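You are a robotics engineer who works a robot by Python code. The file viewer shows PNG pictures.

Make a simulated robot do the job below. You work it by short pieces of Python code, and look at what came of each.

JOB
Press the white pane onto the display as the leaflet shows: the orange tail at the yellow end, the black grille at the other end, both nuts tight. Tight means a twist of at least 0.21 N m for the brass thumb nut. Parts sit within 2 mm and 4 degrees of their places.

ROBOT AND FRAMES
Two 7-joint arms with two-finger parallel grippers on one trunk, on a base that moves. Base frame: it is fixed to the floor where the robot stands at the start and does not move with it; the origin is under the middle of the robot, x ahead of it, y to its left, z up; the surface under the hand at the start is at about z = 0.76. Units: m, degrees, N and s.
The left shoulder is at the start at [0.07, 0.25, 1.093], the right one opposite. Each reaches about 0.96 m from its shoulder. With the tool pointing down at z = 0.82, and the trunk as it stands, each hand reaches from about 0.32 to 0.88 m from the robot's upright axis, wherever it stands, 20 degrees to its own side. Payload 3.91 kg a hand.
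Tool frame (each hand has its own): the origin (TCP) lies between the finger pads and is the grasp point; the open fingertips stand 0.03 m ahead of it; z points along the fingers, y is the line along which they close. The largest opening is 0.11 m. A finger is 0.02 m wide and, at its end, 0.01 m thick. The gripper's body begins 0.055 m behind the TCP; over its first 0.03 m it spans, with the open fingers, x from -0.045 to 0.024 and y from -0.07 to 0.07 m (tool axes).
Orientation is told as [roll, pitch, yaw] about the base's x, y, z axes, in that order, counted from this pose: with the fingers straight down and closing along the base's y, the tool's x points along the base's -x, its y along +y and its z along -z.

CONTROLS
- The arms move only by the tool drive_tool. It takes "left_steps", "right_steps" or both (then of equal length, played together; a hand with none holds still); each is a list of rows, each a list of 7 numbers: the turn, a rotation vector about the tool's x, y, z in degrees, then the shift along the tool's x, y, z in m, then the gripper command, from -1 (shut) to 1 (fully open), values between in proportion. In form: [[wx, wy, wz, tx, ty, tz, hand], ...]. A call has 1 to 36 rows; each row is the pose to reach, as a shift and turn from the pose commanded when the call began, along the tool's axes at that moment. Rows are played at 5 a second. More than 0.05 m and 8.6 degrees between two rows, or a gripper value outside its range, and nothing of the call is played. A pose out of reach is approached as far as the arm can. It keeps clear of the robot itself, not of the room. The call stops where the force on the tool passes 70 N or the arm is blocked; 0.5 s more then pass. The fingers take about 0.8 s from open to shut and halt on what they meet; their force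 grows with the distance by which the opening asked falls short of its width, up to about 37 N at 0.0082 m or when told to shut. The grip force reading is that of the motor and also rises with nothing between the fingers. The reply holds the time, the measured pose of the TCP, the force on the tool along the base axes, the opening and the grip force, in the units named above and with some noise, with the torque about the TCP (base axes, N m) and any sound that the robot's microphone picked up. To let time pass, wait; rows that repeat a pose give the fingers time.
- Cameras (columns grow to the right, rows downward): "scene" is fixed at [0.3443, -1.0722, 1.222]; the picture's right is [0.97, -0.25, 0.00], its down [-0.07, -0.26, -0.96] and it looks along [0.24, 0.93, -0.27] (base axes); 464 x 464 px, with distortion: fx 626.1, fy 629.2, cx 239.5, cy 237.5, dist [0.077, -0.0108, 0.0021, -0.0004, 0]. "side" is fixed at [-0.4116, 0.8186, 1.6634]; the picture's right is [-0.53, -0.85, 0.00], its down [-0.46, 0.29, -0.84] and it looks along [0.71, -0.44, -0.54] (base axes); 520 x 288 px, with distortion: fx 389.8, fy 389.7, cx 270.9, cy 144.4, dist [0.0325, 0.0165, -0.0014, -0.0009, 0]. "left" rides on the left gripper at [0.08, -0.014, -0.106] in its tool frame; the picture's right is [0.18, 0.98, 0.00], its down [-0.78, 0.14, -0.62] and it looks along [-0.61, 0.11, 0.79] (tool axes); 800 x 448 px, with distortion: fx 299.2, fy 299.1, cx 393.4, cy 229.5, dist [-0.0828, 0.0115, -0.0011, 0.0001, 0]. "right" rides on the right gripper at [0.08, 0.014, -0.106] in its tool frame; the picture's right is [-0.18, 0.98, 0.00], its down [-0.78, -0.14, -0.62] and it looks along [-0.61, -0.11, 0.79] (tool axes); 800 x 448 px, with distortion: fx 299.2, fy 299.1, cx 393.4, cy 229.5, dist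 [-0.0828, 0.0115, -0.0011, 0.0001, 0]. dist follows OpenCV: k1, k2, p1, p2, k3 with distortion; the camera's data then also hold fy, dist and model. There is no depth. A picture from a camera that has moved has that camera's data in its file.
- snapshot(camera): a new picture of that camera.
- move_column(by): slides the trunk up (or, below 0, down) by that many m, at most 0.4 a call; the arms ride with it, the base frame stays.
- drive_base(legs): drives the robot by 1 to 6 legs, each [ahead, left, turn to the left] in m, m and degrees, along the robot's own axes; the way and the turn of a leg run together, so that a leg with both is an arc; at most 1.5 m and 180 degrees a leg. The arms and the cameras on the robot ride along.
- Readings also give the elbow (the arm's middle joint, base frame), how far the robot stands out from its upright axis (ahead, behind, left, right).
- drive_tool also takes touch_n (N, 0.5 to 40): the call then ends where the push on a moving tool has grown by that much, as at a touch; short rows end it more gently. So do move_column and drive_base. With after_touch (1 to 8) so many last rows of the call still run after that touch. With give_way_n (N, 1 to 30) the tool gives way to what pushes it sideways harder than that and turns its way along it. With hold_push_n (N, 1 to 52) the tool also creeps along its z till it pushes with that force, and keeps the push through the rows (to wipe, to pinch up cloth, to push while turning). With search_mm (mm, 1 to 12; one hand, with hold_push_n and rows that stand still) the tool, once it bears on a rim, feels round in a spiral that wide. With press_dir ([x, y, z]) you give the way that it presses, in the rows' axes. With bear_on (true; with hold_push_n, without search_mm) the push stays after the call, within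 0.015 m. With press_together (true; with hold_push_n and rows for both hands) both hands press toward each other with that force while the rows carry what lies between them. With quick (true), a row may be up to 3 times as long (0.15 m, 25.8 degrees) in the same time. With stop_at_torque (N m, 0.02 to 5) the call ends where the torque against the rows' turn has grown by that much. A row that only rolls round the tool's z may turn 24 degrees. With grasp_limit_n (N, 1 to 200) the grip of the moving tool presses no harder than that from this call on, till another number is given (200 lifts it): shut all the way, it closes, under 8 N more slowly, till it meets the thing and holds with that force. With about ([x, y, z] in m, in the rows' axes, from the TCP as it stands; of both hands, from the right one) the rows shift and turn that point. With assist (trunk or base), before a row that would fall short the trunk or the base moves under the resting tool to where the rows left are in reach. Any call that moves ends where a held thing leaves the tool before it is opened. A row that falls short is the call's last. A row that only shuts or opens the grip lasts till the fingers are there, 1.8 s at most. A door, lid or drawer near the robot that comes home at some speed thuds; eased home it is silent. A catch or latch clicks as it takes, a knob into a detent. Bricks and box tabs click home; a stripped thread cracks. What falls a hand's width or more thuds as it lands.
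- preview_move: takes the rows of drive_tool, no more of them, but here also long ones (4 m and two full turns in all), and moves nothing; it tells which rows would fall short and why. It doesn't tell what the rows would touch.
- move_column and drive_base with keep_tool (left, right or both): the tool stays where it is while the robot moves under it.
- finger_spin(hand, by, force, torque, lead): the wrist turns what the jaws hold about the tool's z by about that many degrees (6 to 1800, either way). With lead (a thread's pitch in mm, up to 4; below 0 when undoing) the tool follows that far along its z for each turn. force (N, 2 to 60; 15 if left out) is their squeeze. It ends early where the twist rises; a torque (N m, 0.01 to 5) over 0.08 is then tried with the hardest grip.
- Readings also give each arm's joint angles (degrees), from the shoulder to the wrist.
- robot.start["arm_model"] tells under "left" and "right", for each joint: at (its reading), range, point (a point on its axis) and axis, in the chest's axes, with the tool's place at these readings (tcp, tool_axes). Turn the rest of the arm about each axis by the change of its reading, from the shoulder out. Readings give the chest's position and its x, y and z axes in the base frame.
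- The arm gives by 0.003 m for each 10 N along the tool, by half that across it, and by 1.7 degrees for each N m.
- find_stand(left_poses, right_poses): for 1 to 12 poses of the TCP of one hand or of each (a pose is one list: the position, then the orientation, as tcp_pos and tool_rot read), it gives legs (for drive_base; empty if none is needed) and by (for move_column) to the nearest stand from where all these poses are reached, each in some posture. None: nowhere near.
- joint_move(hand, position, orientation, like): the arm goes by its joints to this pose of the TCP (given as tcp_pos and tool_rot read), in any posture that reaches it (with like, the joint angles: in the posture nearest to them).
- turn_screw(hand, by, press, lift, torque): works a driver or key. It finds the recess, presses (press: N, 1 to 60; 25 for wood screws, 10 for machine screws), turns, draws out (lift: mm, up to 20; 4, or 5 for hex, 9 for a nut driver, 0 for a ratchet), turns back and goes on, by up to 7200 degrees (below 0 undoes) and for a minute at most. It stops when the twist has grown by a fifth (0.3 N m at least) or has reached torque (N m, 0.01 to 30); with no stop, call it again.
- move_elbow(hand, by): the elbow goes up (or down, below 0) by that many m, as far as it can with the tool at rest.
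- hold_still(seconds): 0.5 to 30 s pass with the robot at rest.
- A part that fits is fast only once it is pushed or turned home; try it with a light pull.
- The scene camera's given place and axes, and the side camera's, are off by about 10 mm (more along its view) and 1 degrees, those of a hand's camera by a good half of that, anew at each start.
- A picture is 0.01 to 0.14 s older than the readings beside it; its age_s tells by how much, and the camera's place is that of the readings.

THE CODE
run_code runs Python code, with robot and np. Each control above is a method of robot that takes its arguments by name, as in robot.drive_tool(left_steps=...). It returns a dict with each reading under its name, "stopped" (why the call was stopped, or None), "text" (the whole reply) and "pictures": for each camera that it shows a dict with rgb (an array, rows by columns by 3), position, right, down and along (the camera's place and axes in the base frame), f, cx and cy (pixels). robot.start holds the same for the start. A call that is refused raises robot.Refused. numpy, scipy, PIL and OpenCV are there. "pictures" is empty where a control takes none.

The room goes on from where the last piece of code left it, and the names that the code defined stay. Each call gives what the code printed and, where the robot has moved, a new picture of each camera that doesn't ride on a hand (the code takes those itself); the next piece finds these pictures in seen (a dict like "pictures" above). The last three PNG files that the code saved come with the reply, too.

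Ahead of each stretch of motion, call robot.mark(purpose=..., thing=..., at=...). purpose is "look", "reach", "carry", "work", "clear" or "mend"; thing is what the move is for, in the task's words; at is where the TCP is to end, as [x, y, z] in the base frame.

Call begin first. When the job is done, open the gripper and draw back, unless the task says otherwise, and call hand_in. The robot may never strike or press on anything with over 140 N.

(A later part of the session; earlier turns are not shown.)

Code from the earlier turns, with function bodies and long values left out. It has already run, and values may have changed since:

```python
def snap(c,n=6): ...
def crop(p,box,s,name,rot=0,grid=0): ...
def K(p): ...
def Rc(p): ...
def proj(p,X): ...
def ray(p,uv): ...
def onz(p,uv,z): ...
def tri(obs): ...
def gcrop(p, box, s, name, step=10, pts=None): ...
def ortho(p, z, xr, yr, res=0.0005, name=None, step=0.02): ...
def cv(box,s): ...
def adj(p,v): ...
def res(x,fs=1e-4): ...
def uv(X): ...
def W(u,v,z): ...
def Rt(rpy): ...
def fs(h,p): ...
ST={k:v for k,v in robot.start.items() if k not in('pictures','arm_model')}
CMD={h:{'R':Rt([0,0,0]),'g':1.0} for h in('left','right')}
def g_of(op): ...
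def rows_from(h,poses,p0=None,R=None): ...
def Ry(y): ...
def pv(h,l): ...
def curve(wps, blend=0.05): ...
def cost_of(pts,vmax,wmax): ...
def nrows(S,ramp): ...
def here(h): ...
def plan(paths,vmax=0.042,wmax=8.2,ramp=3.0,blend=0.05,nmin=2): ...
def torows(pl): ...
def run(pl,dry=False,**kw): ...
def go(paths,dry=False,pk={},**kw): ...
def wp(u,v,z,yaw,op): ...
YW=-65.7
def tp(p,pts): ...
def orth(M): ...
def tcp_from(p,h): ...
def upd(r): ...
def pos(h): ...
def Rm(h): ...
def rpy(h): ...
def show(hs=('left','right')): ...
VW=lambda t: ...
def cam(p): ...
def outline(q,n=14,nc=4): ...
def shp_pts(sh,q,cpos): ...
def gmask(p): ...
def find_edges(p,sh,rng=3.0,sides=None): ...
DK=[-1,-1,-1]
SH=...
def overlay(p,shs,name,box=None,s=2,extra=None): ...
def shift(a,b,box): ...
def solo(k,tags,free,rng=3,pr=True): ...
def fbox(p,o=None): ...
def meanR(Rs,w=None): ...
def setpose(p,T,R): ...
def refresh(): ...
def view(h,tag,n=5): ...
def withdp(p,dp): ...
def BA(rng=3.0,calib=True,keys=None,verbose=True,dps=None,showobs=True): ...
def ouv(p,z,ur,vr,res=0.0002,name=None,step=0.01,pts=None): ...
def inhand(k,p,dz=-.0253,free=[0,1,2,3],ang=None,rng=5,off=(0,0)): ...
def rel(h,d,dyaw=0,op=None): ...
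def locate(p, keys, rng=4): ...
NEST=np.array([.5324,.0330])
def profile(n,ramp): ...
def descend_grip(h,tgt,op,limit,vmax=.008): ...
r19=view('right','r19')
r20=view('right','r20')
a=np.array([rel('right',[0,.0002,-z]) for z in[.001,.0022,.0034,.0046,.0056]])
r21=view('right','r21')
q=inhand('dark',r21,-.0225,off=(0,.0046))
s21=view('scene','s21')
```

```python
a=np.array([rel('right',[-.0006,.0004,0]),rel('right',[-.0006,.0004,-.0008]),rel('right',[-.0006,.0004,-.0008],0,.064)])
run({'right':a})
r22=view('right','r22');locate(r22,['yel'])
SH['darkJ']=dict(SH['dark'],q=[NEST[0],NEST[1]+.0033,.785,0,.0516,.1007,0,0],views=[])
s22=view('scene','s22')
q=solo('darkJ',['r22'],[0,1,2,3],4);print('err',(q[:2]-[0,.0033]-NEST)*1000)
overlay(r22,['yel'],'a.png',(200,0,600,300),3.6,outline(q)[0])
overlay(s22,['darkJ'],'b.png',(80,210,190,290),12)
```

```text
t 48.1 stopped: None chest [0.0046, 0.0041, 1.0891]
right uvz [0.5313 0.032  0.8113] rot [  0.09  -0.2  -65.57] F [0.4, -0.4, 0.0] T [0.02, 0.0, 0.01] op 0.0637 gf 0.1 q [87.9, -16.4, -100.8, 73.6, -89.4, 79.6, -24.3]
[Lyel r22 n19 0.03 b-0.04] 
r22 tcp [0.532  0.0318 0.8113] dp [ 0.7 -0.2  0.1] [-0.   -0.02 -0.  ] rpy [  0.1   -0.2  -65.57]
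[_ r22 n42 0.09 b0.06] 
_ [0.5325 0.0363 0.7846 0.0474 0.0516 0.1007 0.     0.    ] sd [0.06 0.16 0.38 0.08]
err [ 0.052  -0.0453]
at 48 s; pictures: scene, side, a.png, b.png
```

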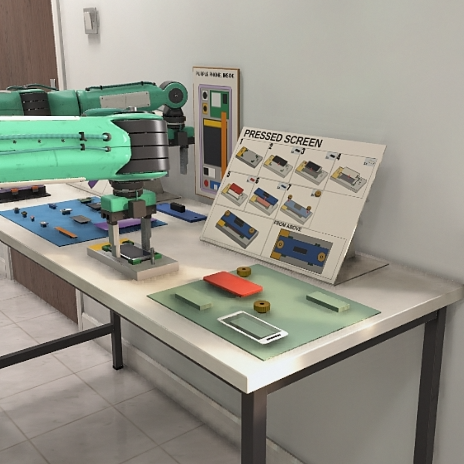

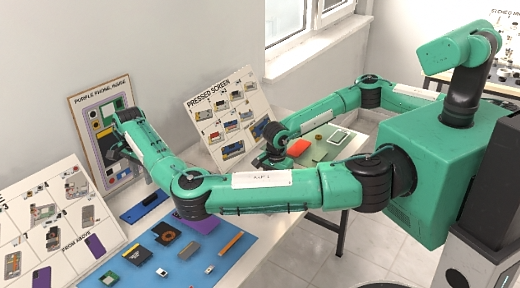

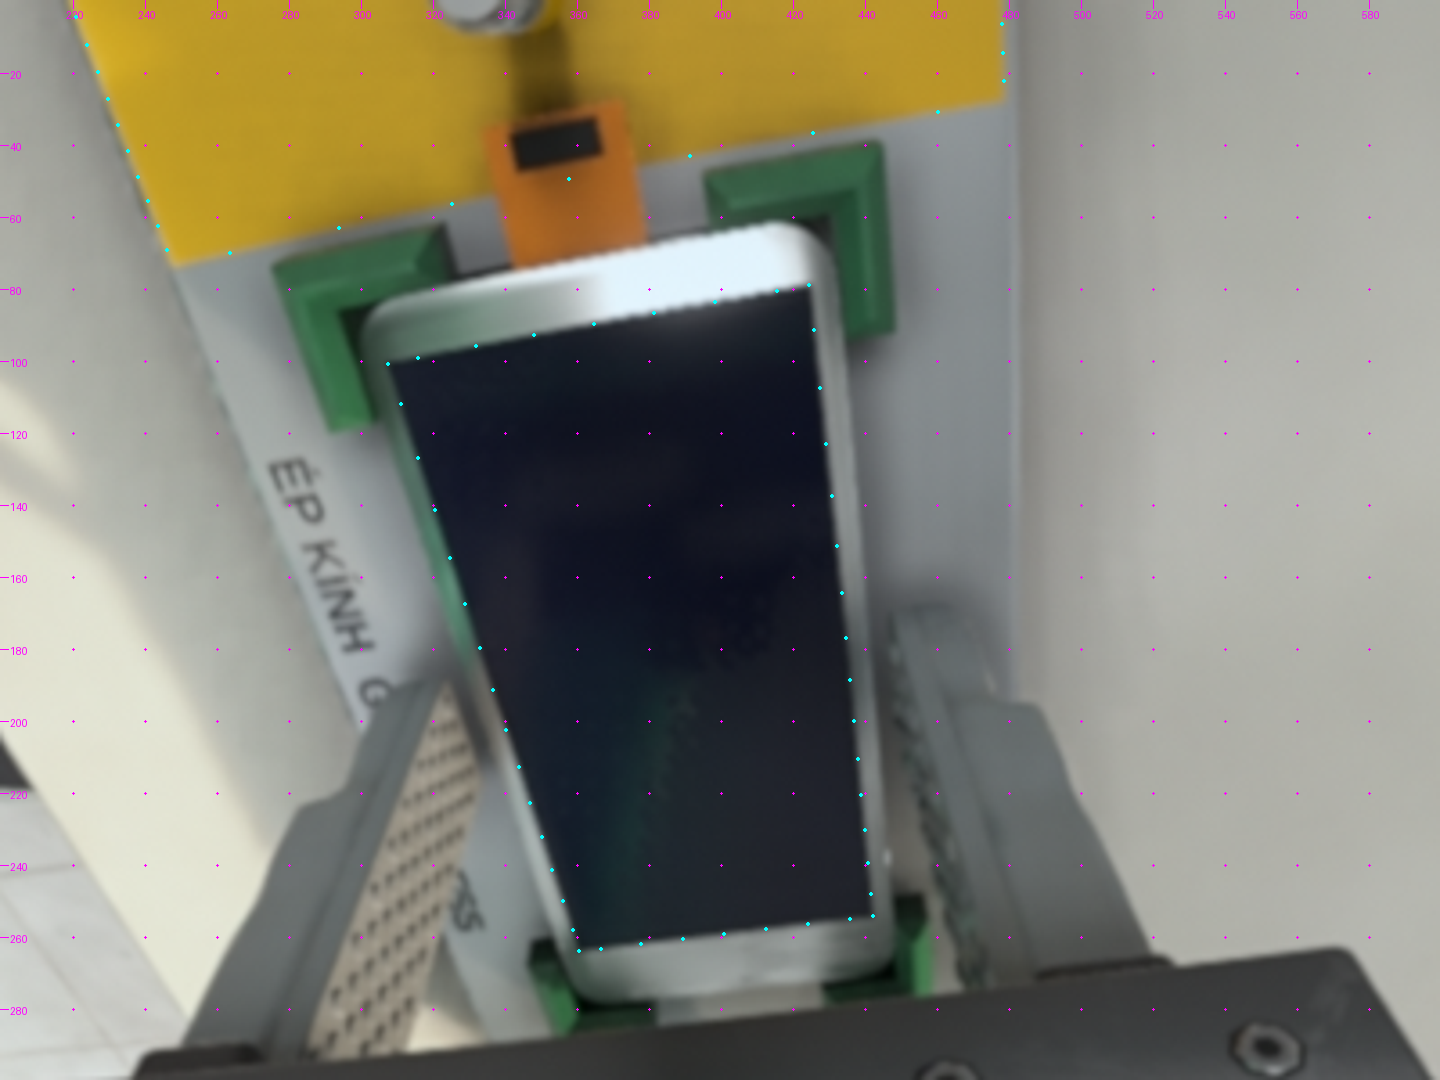

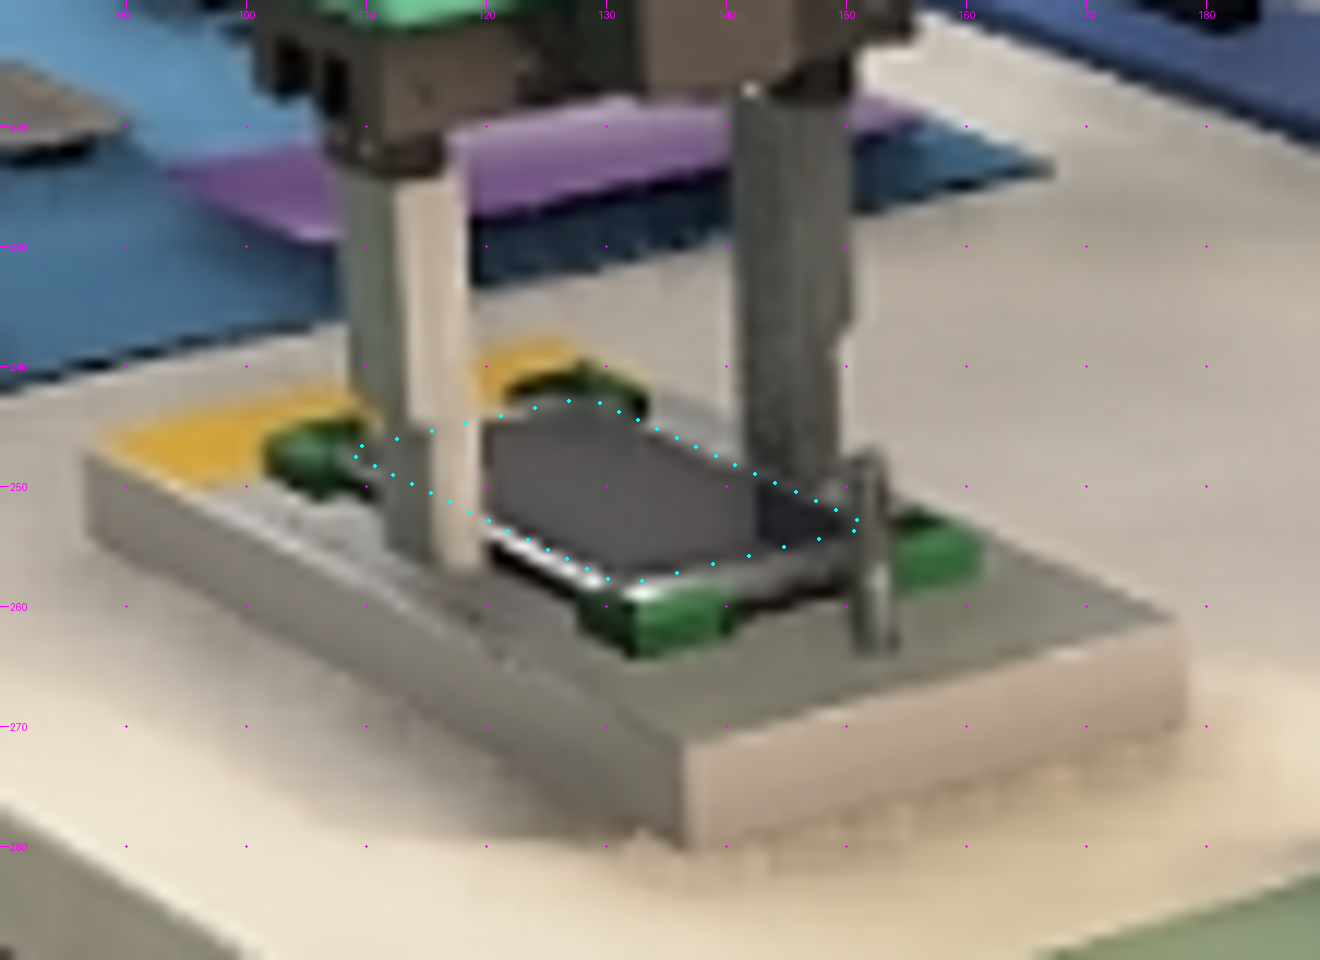

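```python
SH['darkJ']['q']=list(q)
p0=uv(pos('right'));y0=CMD['right']['yaw'];print(y0)
qp=SH['pane']['q']
tgt=wp(qp[0],qp[1],.7975,-65.5,.076)
robot.mark(purpose='reach',thing='white pane',at=tgt[:3])
go({'right':[wp(p0[0],p0[1],.825,y0,.072),wp(p0[0],p0[1],.875,y0,.076),wp(qp[0],qp[1],.865,-65.5,.076),tgt]},pk=dict(ramp=7,blend=.045))
r23=view('right','r23');locate(r23,['mat','pane','n1h'])
overlay(r23,['mat','pane','n1h'],'a.png',(200,0,700,300),3)
```

```text
-65.24
t 51.8 stopped: None chest [0.0046, 0.0021, 1.088]
right uvz [ 0.5025 -0.41    0.7974] rot [  0.07   0.04 -65.49] F [0.3, 0.4, -0.3] T [0.03, 0.0, 0.02] op 0.0771 gf 0.1 q [88.0, 34.5, -101.6, 91.5, -92.3, 77.1, -57.1]
[Lmat r23 n11 0.25 b-0.42] [Lpane r23 n41 0.09 b-0.08] [Ln1h r23 n12 0.05 b0.23] 
r23 tcp [ 0.503  -0.4095  0.7968] dp [ 0.5  0.5 -0.6] [0.02 0.14 0.  ] rpy [ -0.07   0.06 -65.49]
at 52 s; pictures: scene, side, a.png
```

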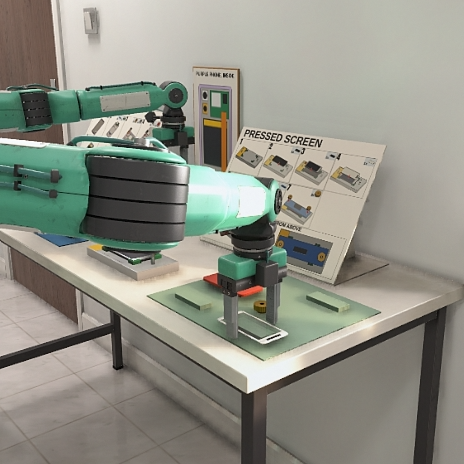

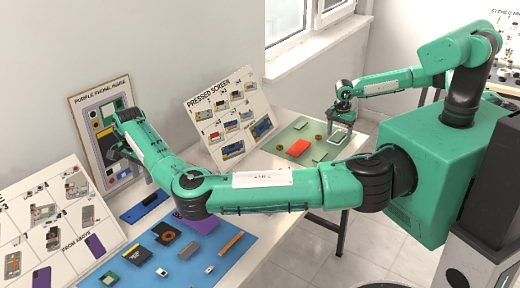

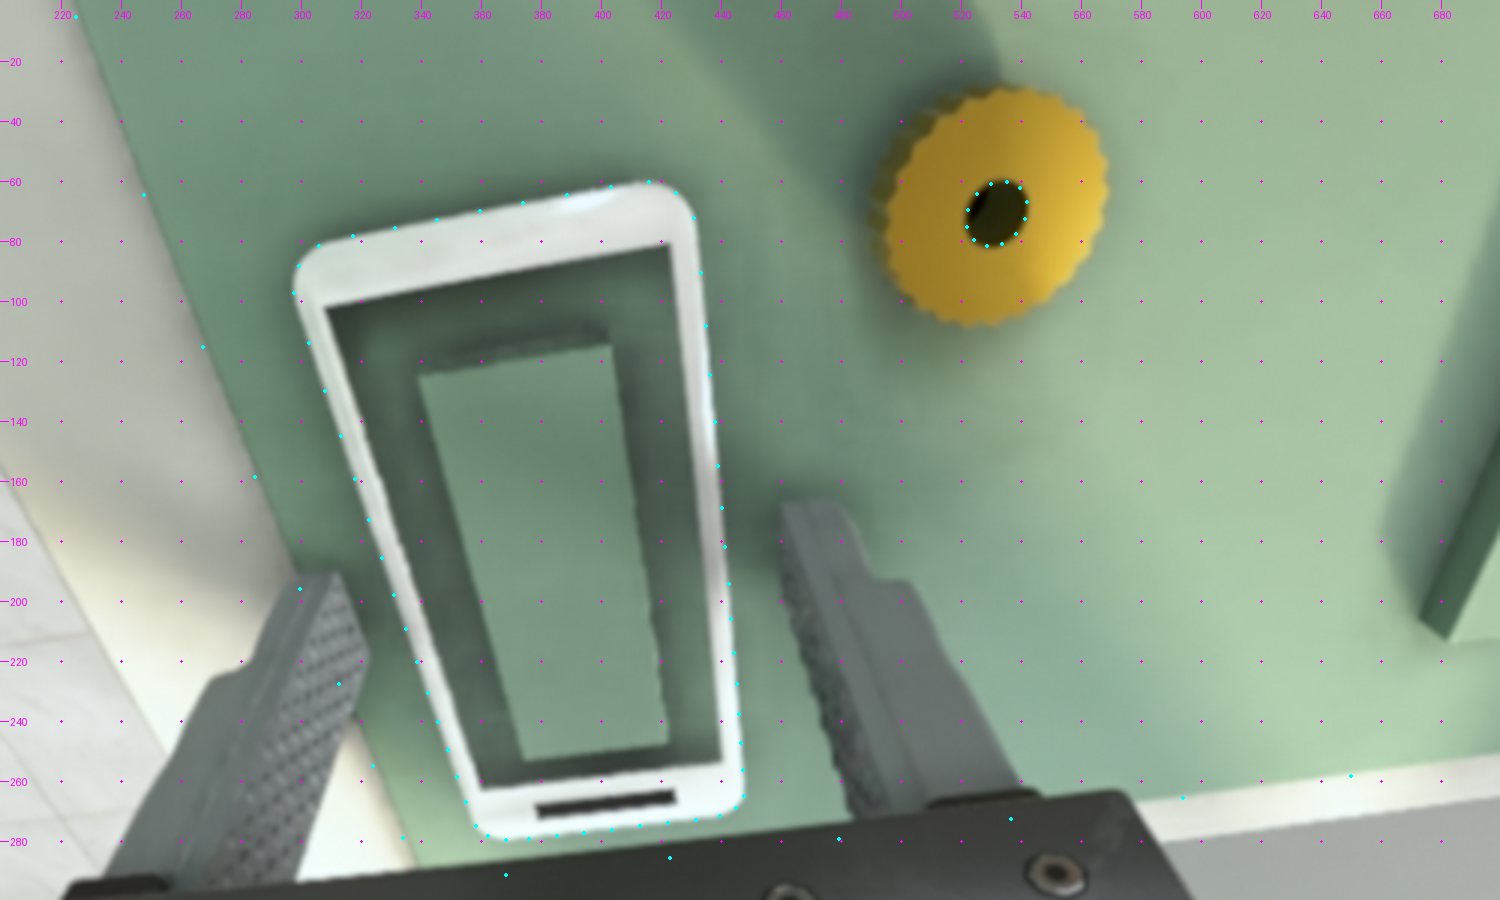

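```python
run({'right':np.array([rel('right',[0,.0014,-.0006]),rel('right',[0,.0014,-.0006],0,0)])},grasp_limit_n=11)
r24=view('right','r24');locate(r24,['mat','n1h'])
q=inhand('pane',r24,-.0245,off=(0,.0005))
overlay(r24,['n1h'],'a.png',(200,0,600,300),3.6,outline(q)[0])
```

```text
t 53.7 stopped: None chest [0.0046, 0.0021, 1.088]
right uvz [ 0.503  -0.4078  0.7982] rot [ -0.01   0.1  -65.51] F [0.0, 0.9, 0.5] T [0.04, -0.03, 0.0] op 0.0576 gf 10.3 q [87.9, 34.3, -101.4, 91.4, -92.1, 77.2, -57.0]
[Lmat r24 n10 0.14 b0.14] [Ln1h r24 n12 0.14 b0.23] 
r24 tcp [ 0.5029 -0.4076  0.7971] dp [-0.1  0.3 -1.2] [ 0.05  0.21 -0.06] rpy [ -0.22   0.15 -65.57]
[_ r24 n28 0.07 b-0.09] 
_ [ 0.5029 -0.4075  0.7727  0.213   0.0582  0.1224  0.0077  0.0005] sd [0.09 0.14 0.46 0.1 ]
in hand [  0.     0.09 -24.33] ang 0.21
at 54 s; pictures: scene, side, a.png
```

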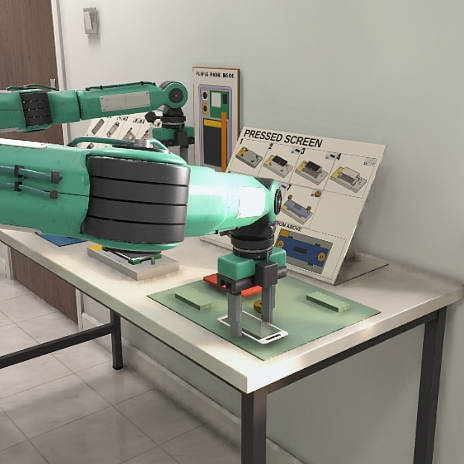

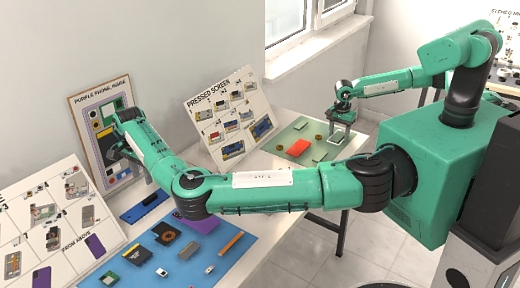

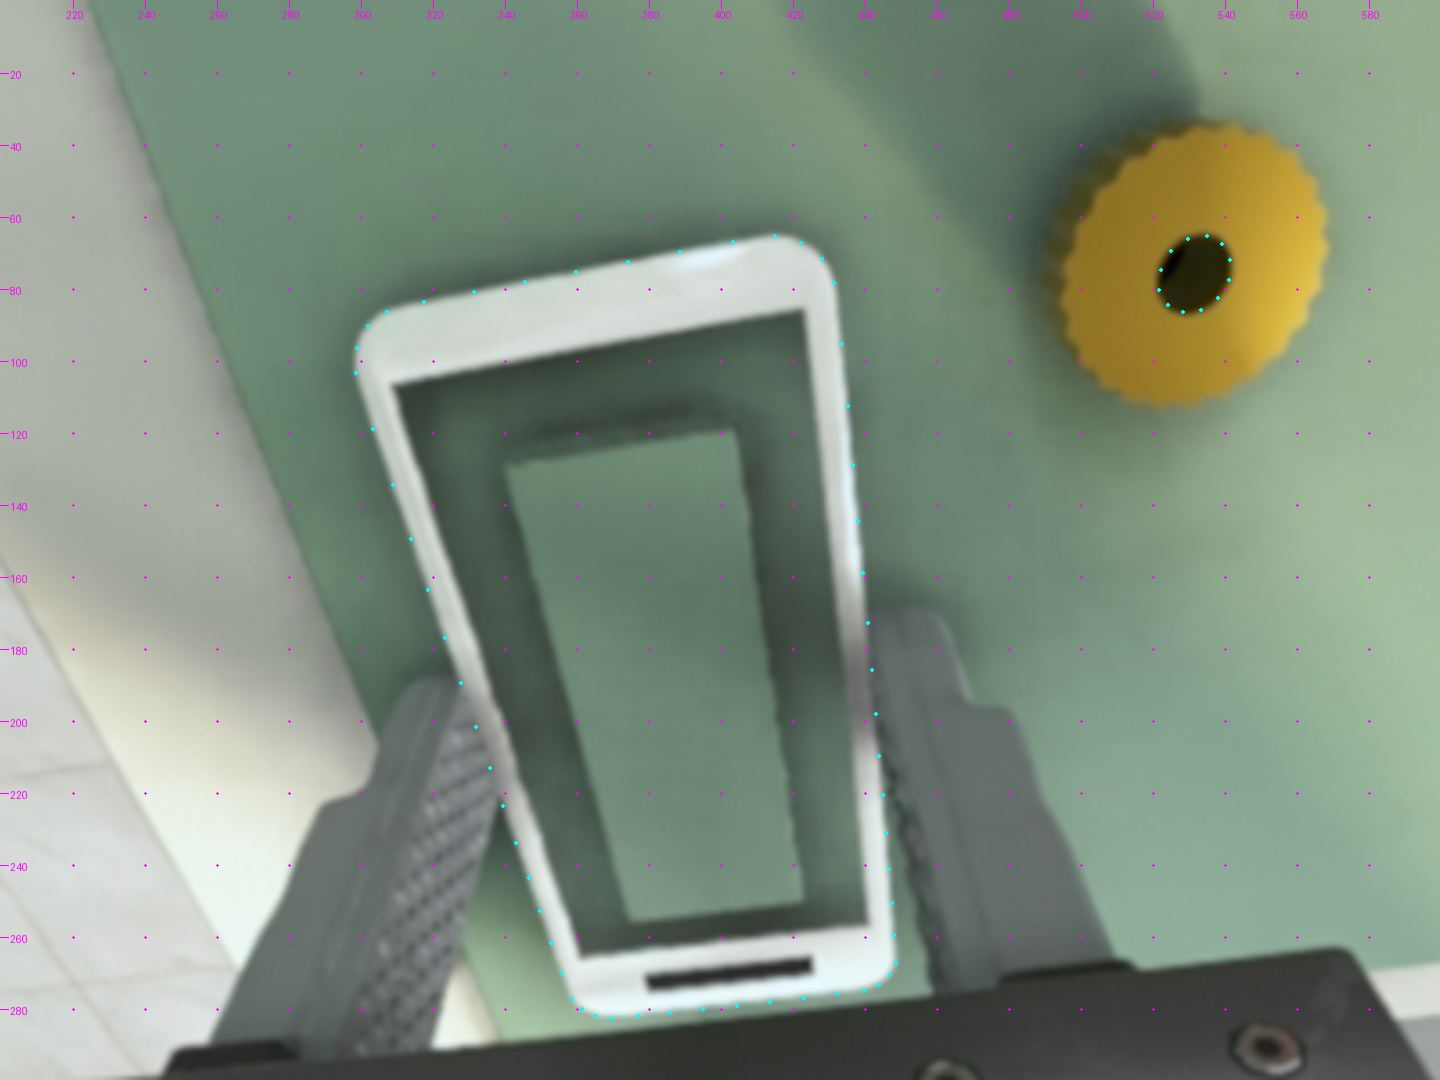

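```python
robot.mark(purpose='carry',thing='white pane',at=list(W(*NEST,.814)))
run({'right':np.array([rel('right',[0,0,z]) for z in(.002,.006,.010)])})
r25=view('right','r25')
q=inhand('pane',r25,-.0245)
s1=shift(r24,r25,(372,262,430,276));print(s1)
if ST['stopped'] is None and abs(q[2]-r25['T'][2]+.0243)<.001 and np.abs(s1[1]).max()<.3:
    p0=uv(pos('right'));y0=CMD['right']['yaw'];N2=NEST+[0,0]
    paths={'right':[wp(p0[0],p0[1],.865,y0,0),wp(*N2,.872,y0,0),wp(*N2,.8215,y0,0)]}
    run(plan(paths,ramp=8,blend=.03,vmax=.032))
    r26=view('right','r26');locate(r26,['yel'])
    q=inhand('pane',r26,-.0244);print('err',(q[:2]-NEST)*1000)
    overlay(r26,['yel'],'a.png',(200,0,600,300),3.6,outline(q)[0])
```

```text
t 54.6 stopped: None chest [0.0045, 0.0022, 1.088]
right uvz [ 0.502  -0.4068  0.8084] rot [  0.01   0.12 -65.48] F [0.2, 0.4, -1.1] T [-0.02, 0.0, -0.01] op 0.0574 gf 10.0 q [88.7, 34.5, -101.0, 92.0, -91.5, 78.1, -56.9]
[_ r25 n28 0.08 b-0.09] 
_ [ 0.5021 -0.4068  0.784   0.3368  0.0582  0.1224  0.0077  0.0005] sd [0.09 0.14 0.47 0.1 ]
in hand [  0.14   0.06 -24.45] ang 0.34
(0.995, array([-0.0218, -0.0278], dtype=float32))
t 59.2 stopped: None chest [0.0035, 0.0031, 1.0893]
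right uvz [0.5336 0.0328 0.8198] rot [ -0.09   0.19 -65.57] F [-0.5, 0.4, 0.1] T [0.0, -0.04, 0.03] op 0.0574 gf 9.9 q [88.1, -16.4, -99.7, 73.4, -89.2, 80.4, -24.7]
[Lyel r26 n21 0.04 b0.00] 
r26 tcp [0.5334 0.0335 0.8199] dp [-0.2  0.7  0.2] [0.03 0.01 0.03] rpy [ -0.1    0.22 -65.54]
[_ r26 n27 0.26 b0.04] 
_ [0.5333 0.0339 0.795  0.1639 0.0582 0.1224 0.0077 0.0005] sd [0.09 0.14 0.47 0.11]
in hand [ -0.05   0.37 -24.96] ang 0.16
err [0.9398 0.909 ]
at 59 s; pictures: scene, side, a.png
```

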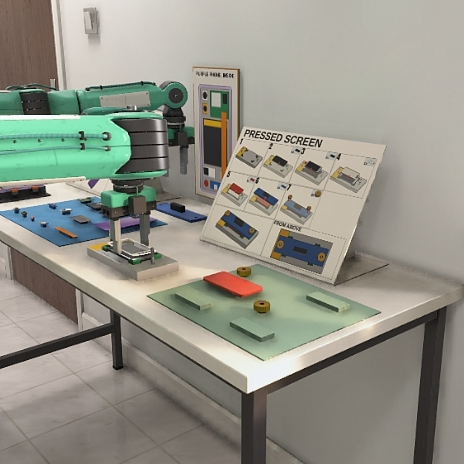

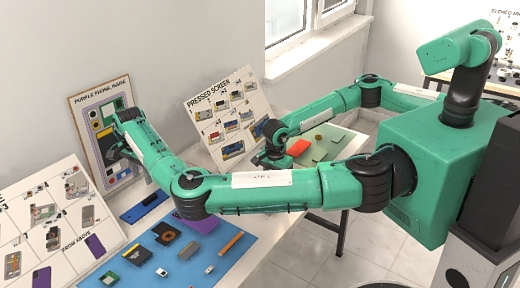

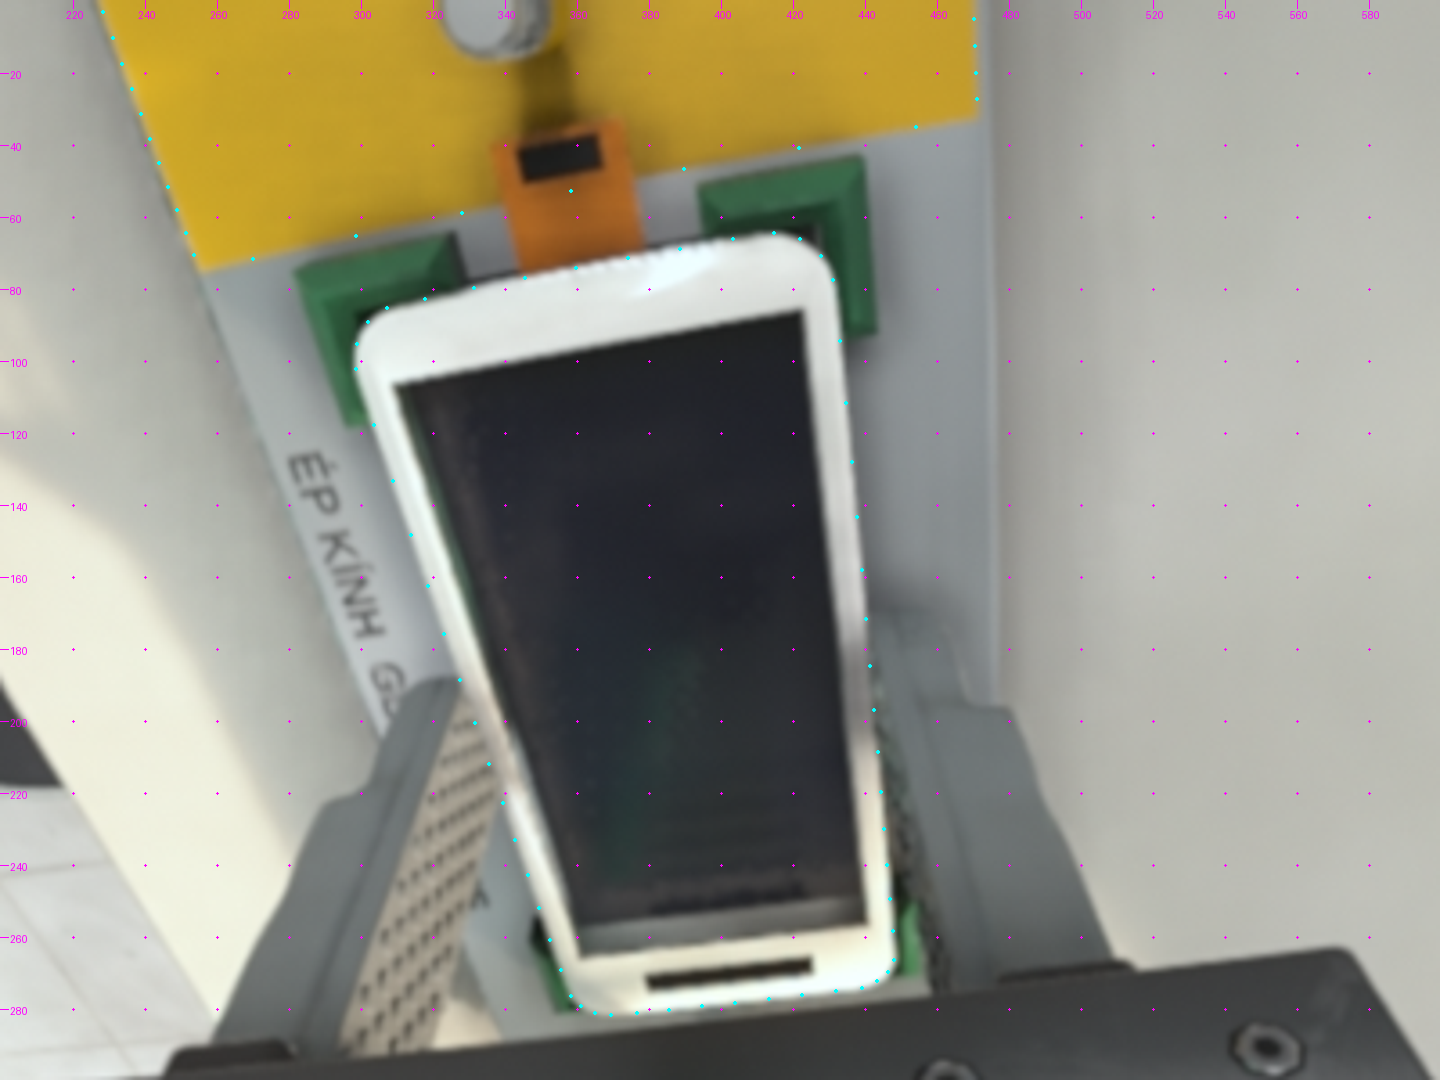

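```python
a=np.array([rel('right',[-.0009*f,-.0008*f,-z],-.12*f) for f,z in[(.7,.001),(1,.0025),(1,.0037),(1,.0043)]])
run({'right':a},touch_n=3)
r27=view('right','r27');locate(r27,['yel'])
q=inhand('pane',r27,-.0246);print('err',(q[:2]-NEST)*1000)
overlay(r27,['yel'],'a.png',(200,0,600,300),3.6,outline(q)[0])
```

```text
t 60.2 stopped: None chest [0.0035, 0.0031, 1.0892]
right uvz [0.5328 0.0322 0.8158] rot [ -0.07   0.13 -65.57] F [0.0, 0.5, 0.6] T [0.0, -0.02, 0.02] op 0.0574 gf 9.8 q [87.8, -16.3, -100.1, 73.6, -89.5, 80.1, -24.5]
[Lyel r27 n19 0.01 b-0.01] 
r27 tcp [0.5321 0.0326 0.816 ] dp [-0.7  0.4  0.2] [0.02 0.02 0.04] rpy [ -0.09   0.15 -65.53]
[_ r27 n26 0.13 b0.11] 
_ [0.5321 0.0334 0.7908 0.1633 0.0582 0.1224 0.0077 0.0005] sd [0.1  0.15 0.49 0.11]
in hand [ -0.06   0.81 -25.2 ] ang 0.16
err [-0.3413  0.4188]
at 60 s; pictures: scene, side, a.png
```

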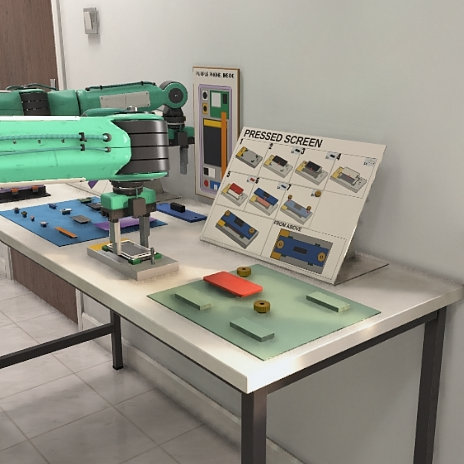

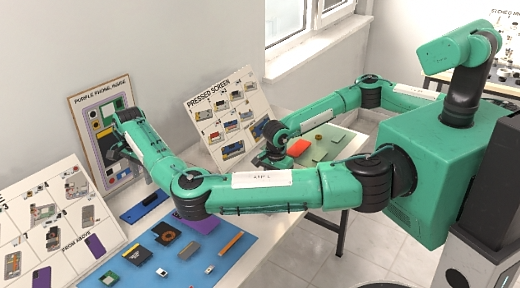

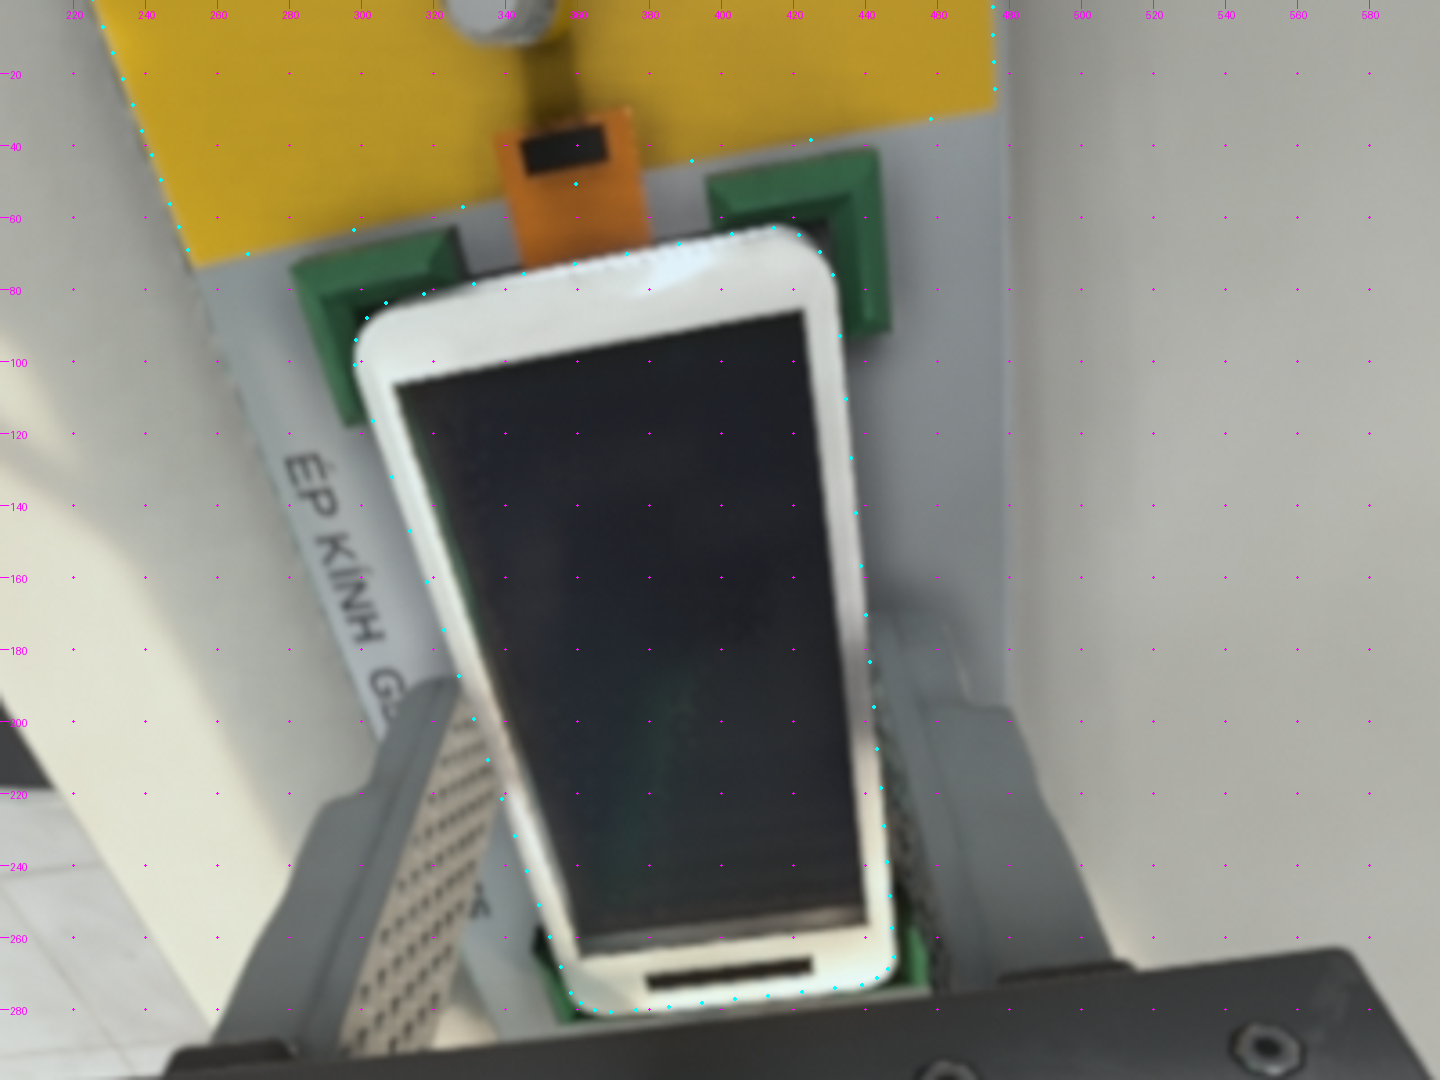

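```python
a=np.array([rel('right',[.0001,.0001,-.0012],-.1),rel('right',[.0001,.0001,-.0018],-.1),rel('right',[.0001,.0001,-.0018],-.1,.064)])
run({'right':a})
r28=view('right','r28');locate(r28,['yel']);s28=view('scene','s28')
# window of the pane as a clean reference
SH['win']=dict(q=[.5031,-.4077+.0025,.7717,.1,.0505,.1,0,0],col=DK,views=[],free=[0,1,4,5])
qw=solo('win',['r23','r1','r2b'],[0,1,2,3,4,5],3);WOFF=qw[:2]-SH['pane']['q'][:2];print(WOFF)
SH['win']['q']=[*(NEST+WOFF),.786,0,qw[4],qw[5],0,0]
q=solo('win',['r28'],[0,1,2,3],4);print('err',(q[:2]-WOFF-NEST)*1000)
overlay(r28,['yel'],'a.png',(200,0,600,300),3.6,outline(q)[0])
overlay(s28,['win'],'b.png',(80,210,190,290),12)
```

```text
t 61.3 stopped: None chest [0.0034, 0.003, 1.0892]
right uvz [0.533  0.0308 0.8136] rot [ -0.04  -0.05 -65.83] F [0.4, 0.5, -0.4] T [0.0, 0.0, 0.02] op 0.0644 gf 0.1 q [87.7, -16.2, -100.3, 73.6, -89.7, 80.0, -24.2]
[Lyel r28 n19 0.03 b0.02] 
r28 tcp [0.5326 0.0312 0.8136] dp [-0.4  0.3  0. ] [0.01 0.01 0.03] rpy [ -0.05  -0.04 -65.8 ]
[_ r23 n42 0.14 b-0.08] [_ r1 n41 0.12 b-0.24] [_ r2b n42 0.09 b-0.19] 
_ [ 0.5032 -0.404   0.7719  0.0995  0.0503  0.0982  0.      0.    ] sd [0.05 0.06 0.06 0.06 0.18 0.19]
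[0.0001 0.0038]
[_ r28 n42 0.11 b-0.10] 
_ [0.5326 0.0363 0.786  0.1063 0.0503 0.0982 0.     0.    ] sd [0.07 0.17 0.39 0.08]
err [ 0.162 -0.465]
at 61 s; pictures: scene, side, a.png, b.png
```

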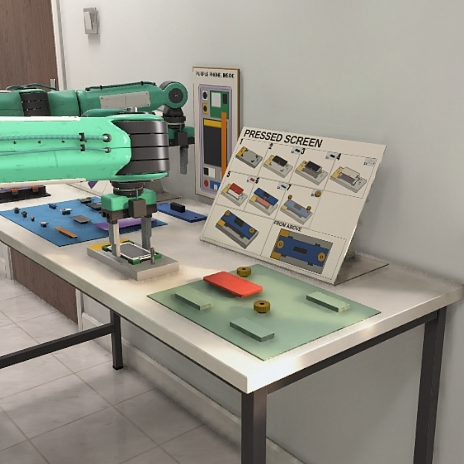

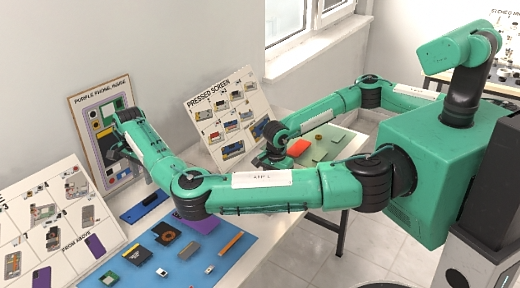

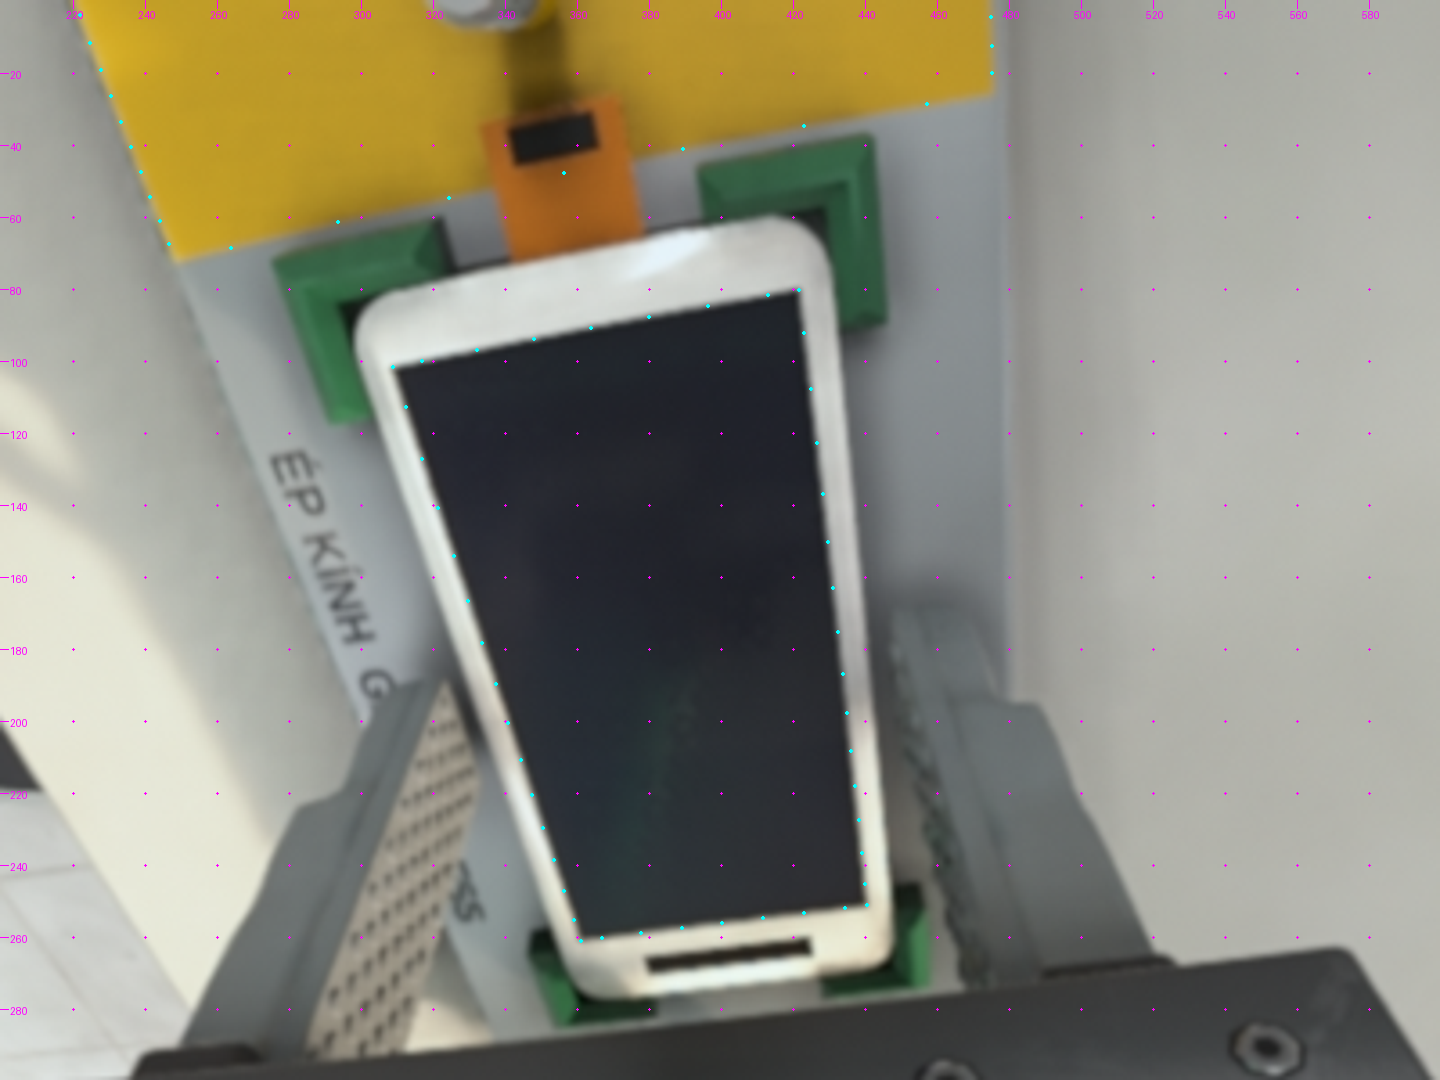

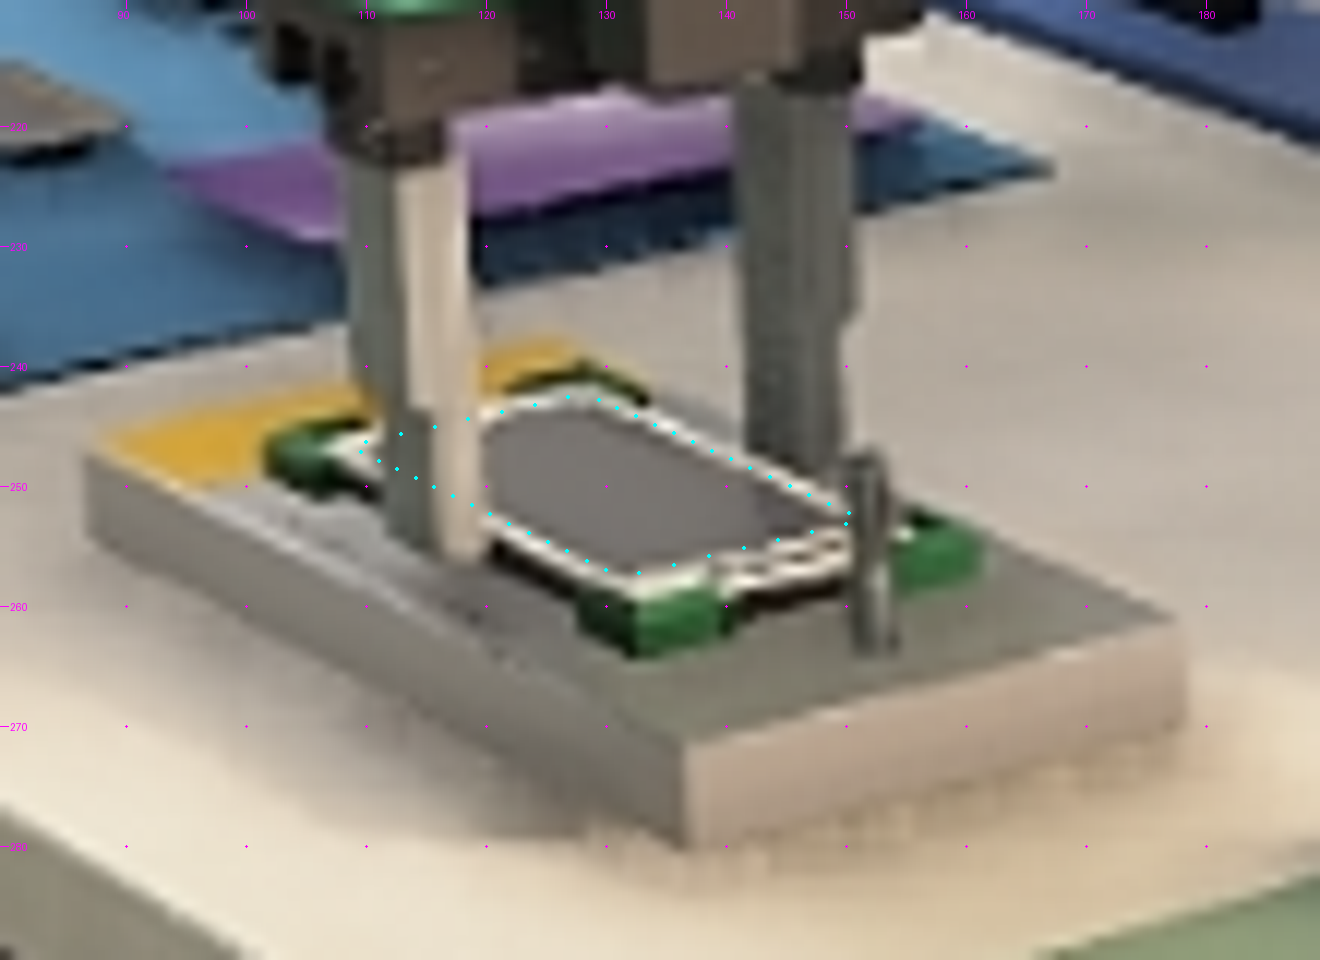

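```python
SH['win']['q']=list(q)
p0=uv(pos('right'));y0=CMD['right']['yaw'];print(y0)
qp=SH['red']['q']
tgt=wp(qp[0],qp[1]+.001,.7985,YW+.85,.074)
robot.mark(purpose='reach',thing='red pad',at=tgt[:3])
go({'right':[wp(p0[0],p0[1],.827,y0,.072),wp(p0[0],p0[1],.875,y0,.074),wp(qp[0],qp[1]+.001,.862,tgt[3],.074),tgt]},pk=dict(ramp=7,blend=.045))
r29=view('right','r29');locate(r29,['mat','red','n2h'])
overlay(r29,['mat','red','n2h'],'a.png',(200,0,700,300),3)
```

```text
-65.72
t 64.6 stopped: None chest [0.0042, 0.0018, 1.0887]
right uvz [ 0.5994 -0.2361  0.8012] rot [ -0.04  -0.1  -64.83] F [-0.2, 0.1, -0.3] T [-0.02, -0.02, 0.01] op 0.0733 gf 0.0 q [86.8, 8.8, -99.8, 73.5, -90.3, 79.1, -50.2]
[Lmat r29 n18 0.20 b-0.02] [Lred r29 n41 0.17 b-0.09] [Ln2h r29 n12 0.12 b0.89] 
r29 tcp [ 0.5991 -0.2367  0.8001] dp [-0.3 -0.6 -1.1] [ 0.06  0.05 -0.05] rpy [ -0.09  -0.04 -64.88]
at 65 s; pictures: scene, side, a.png
```

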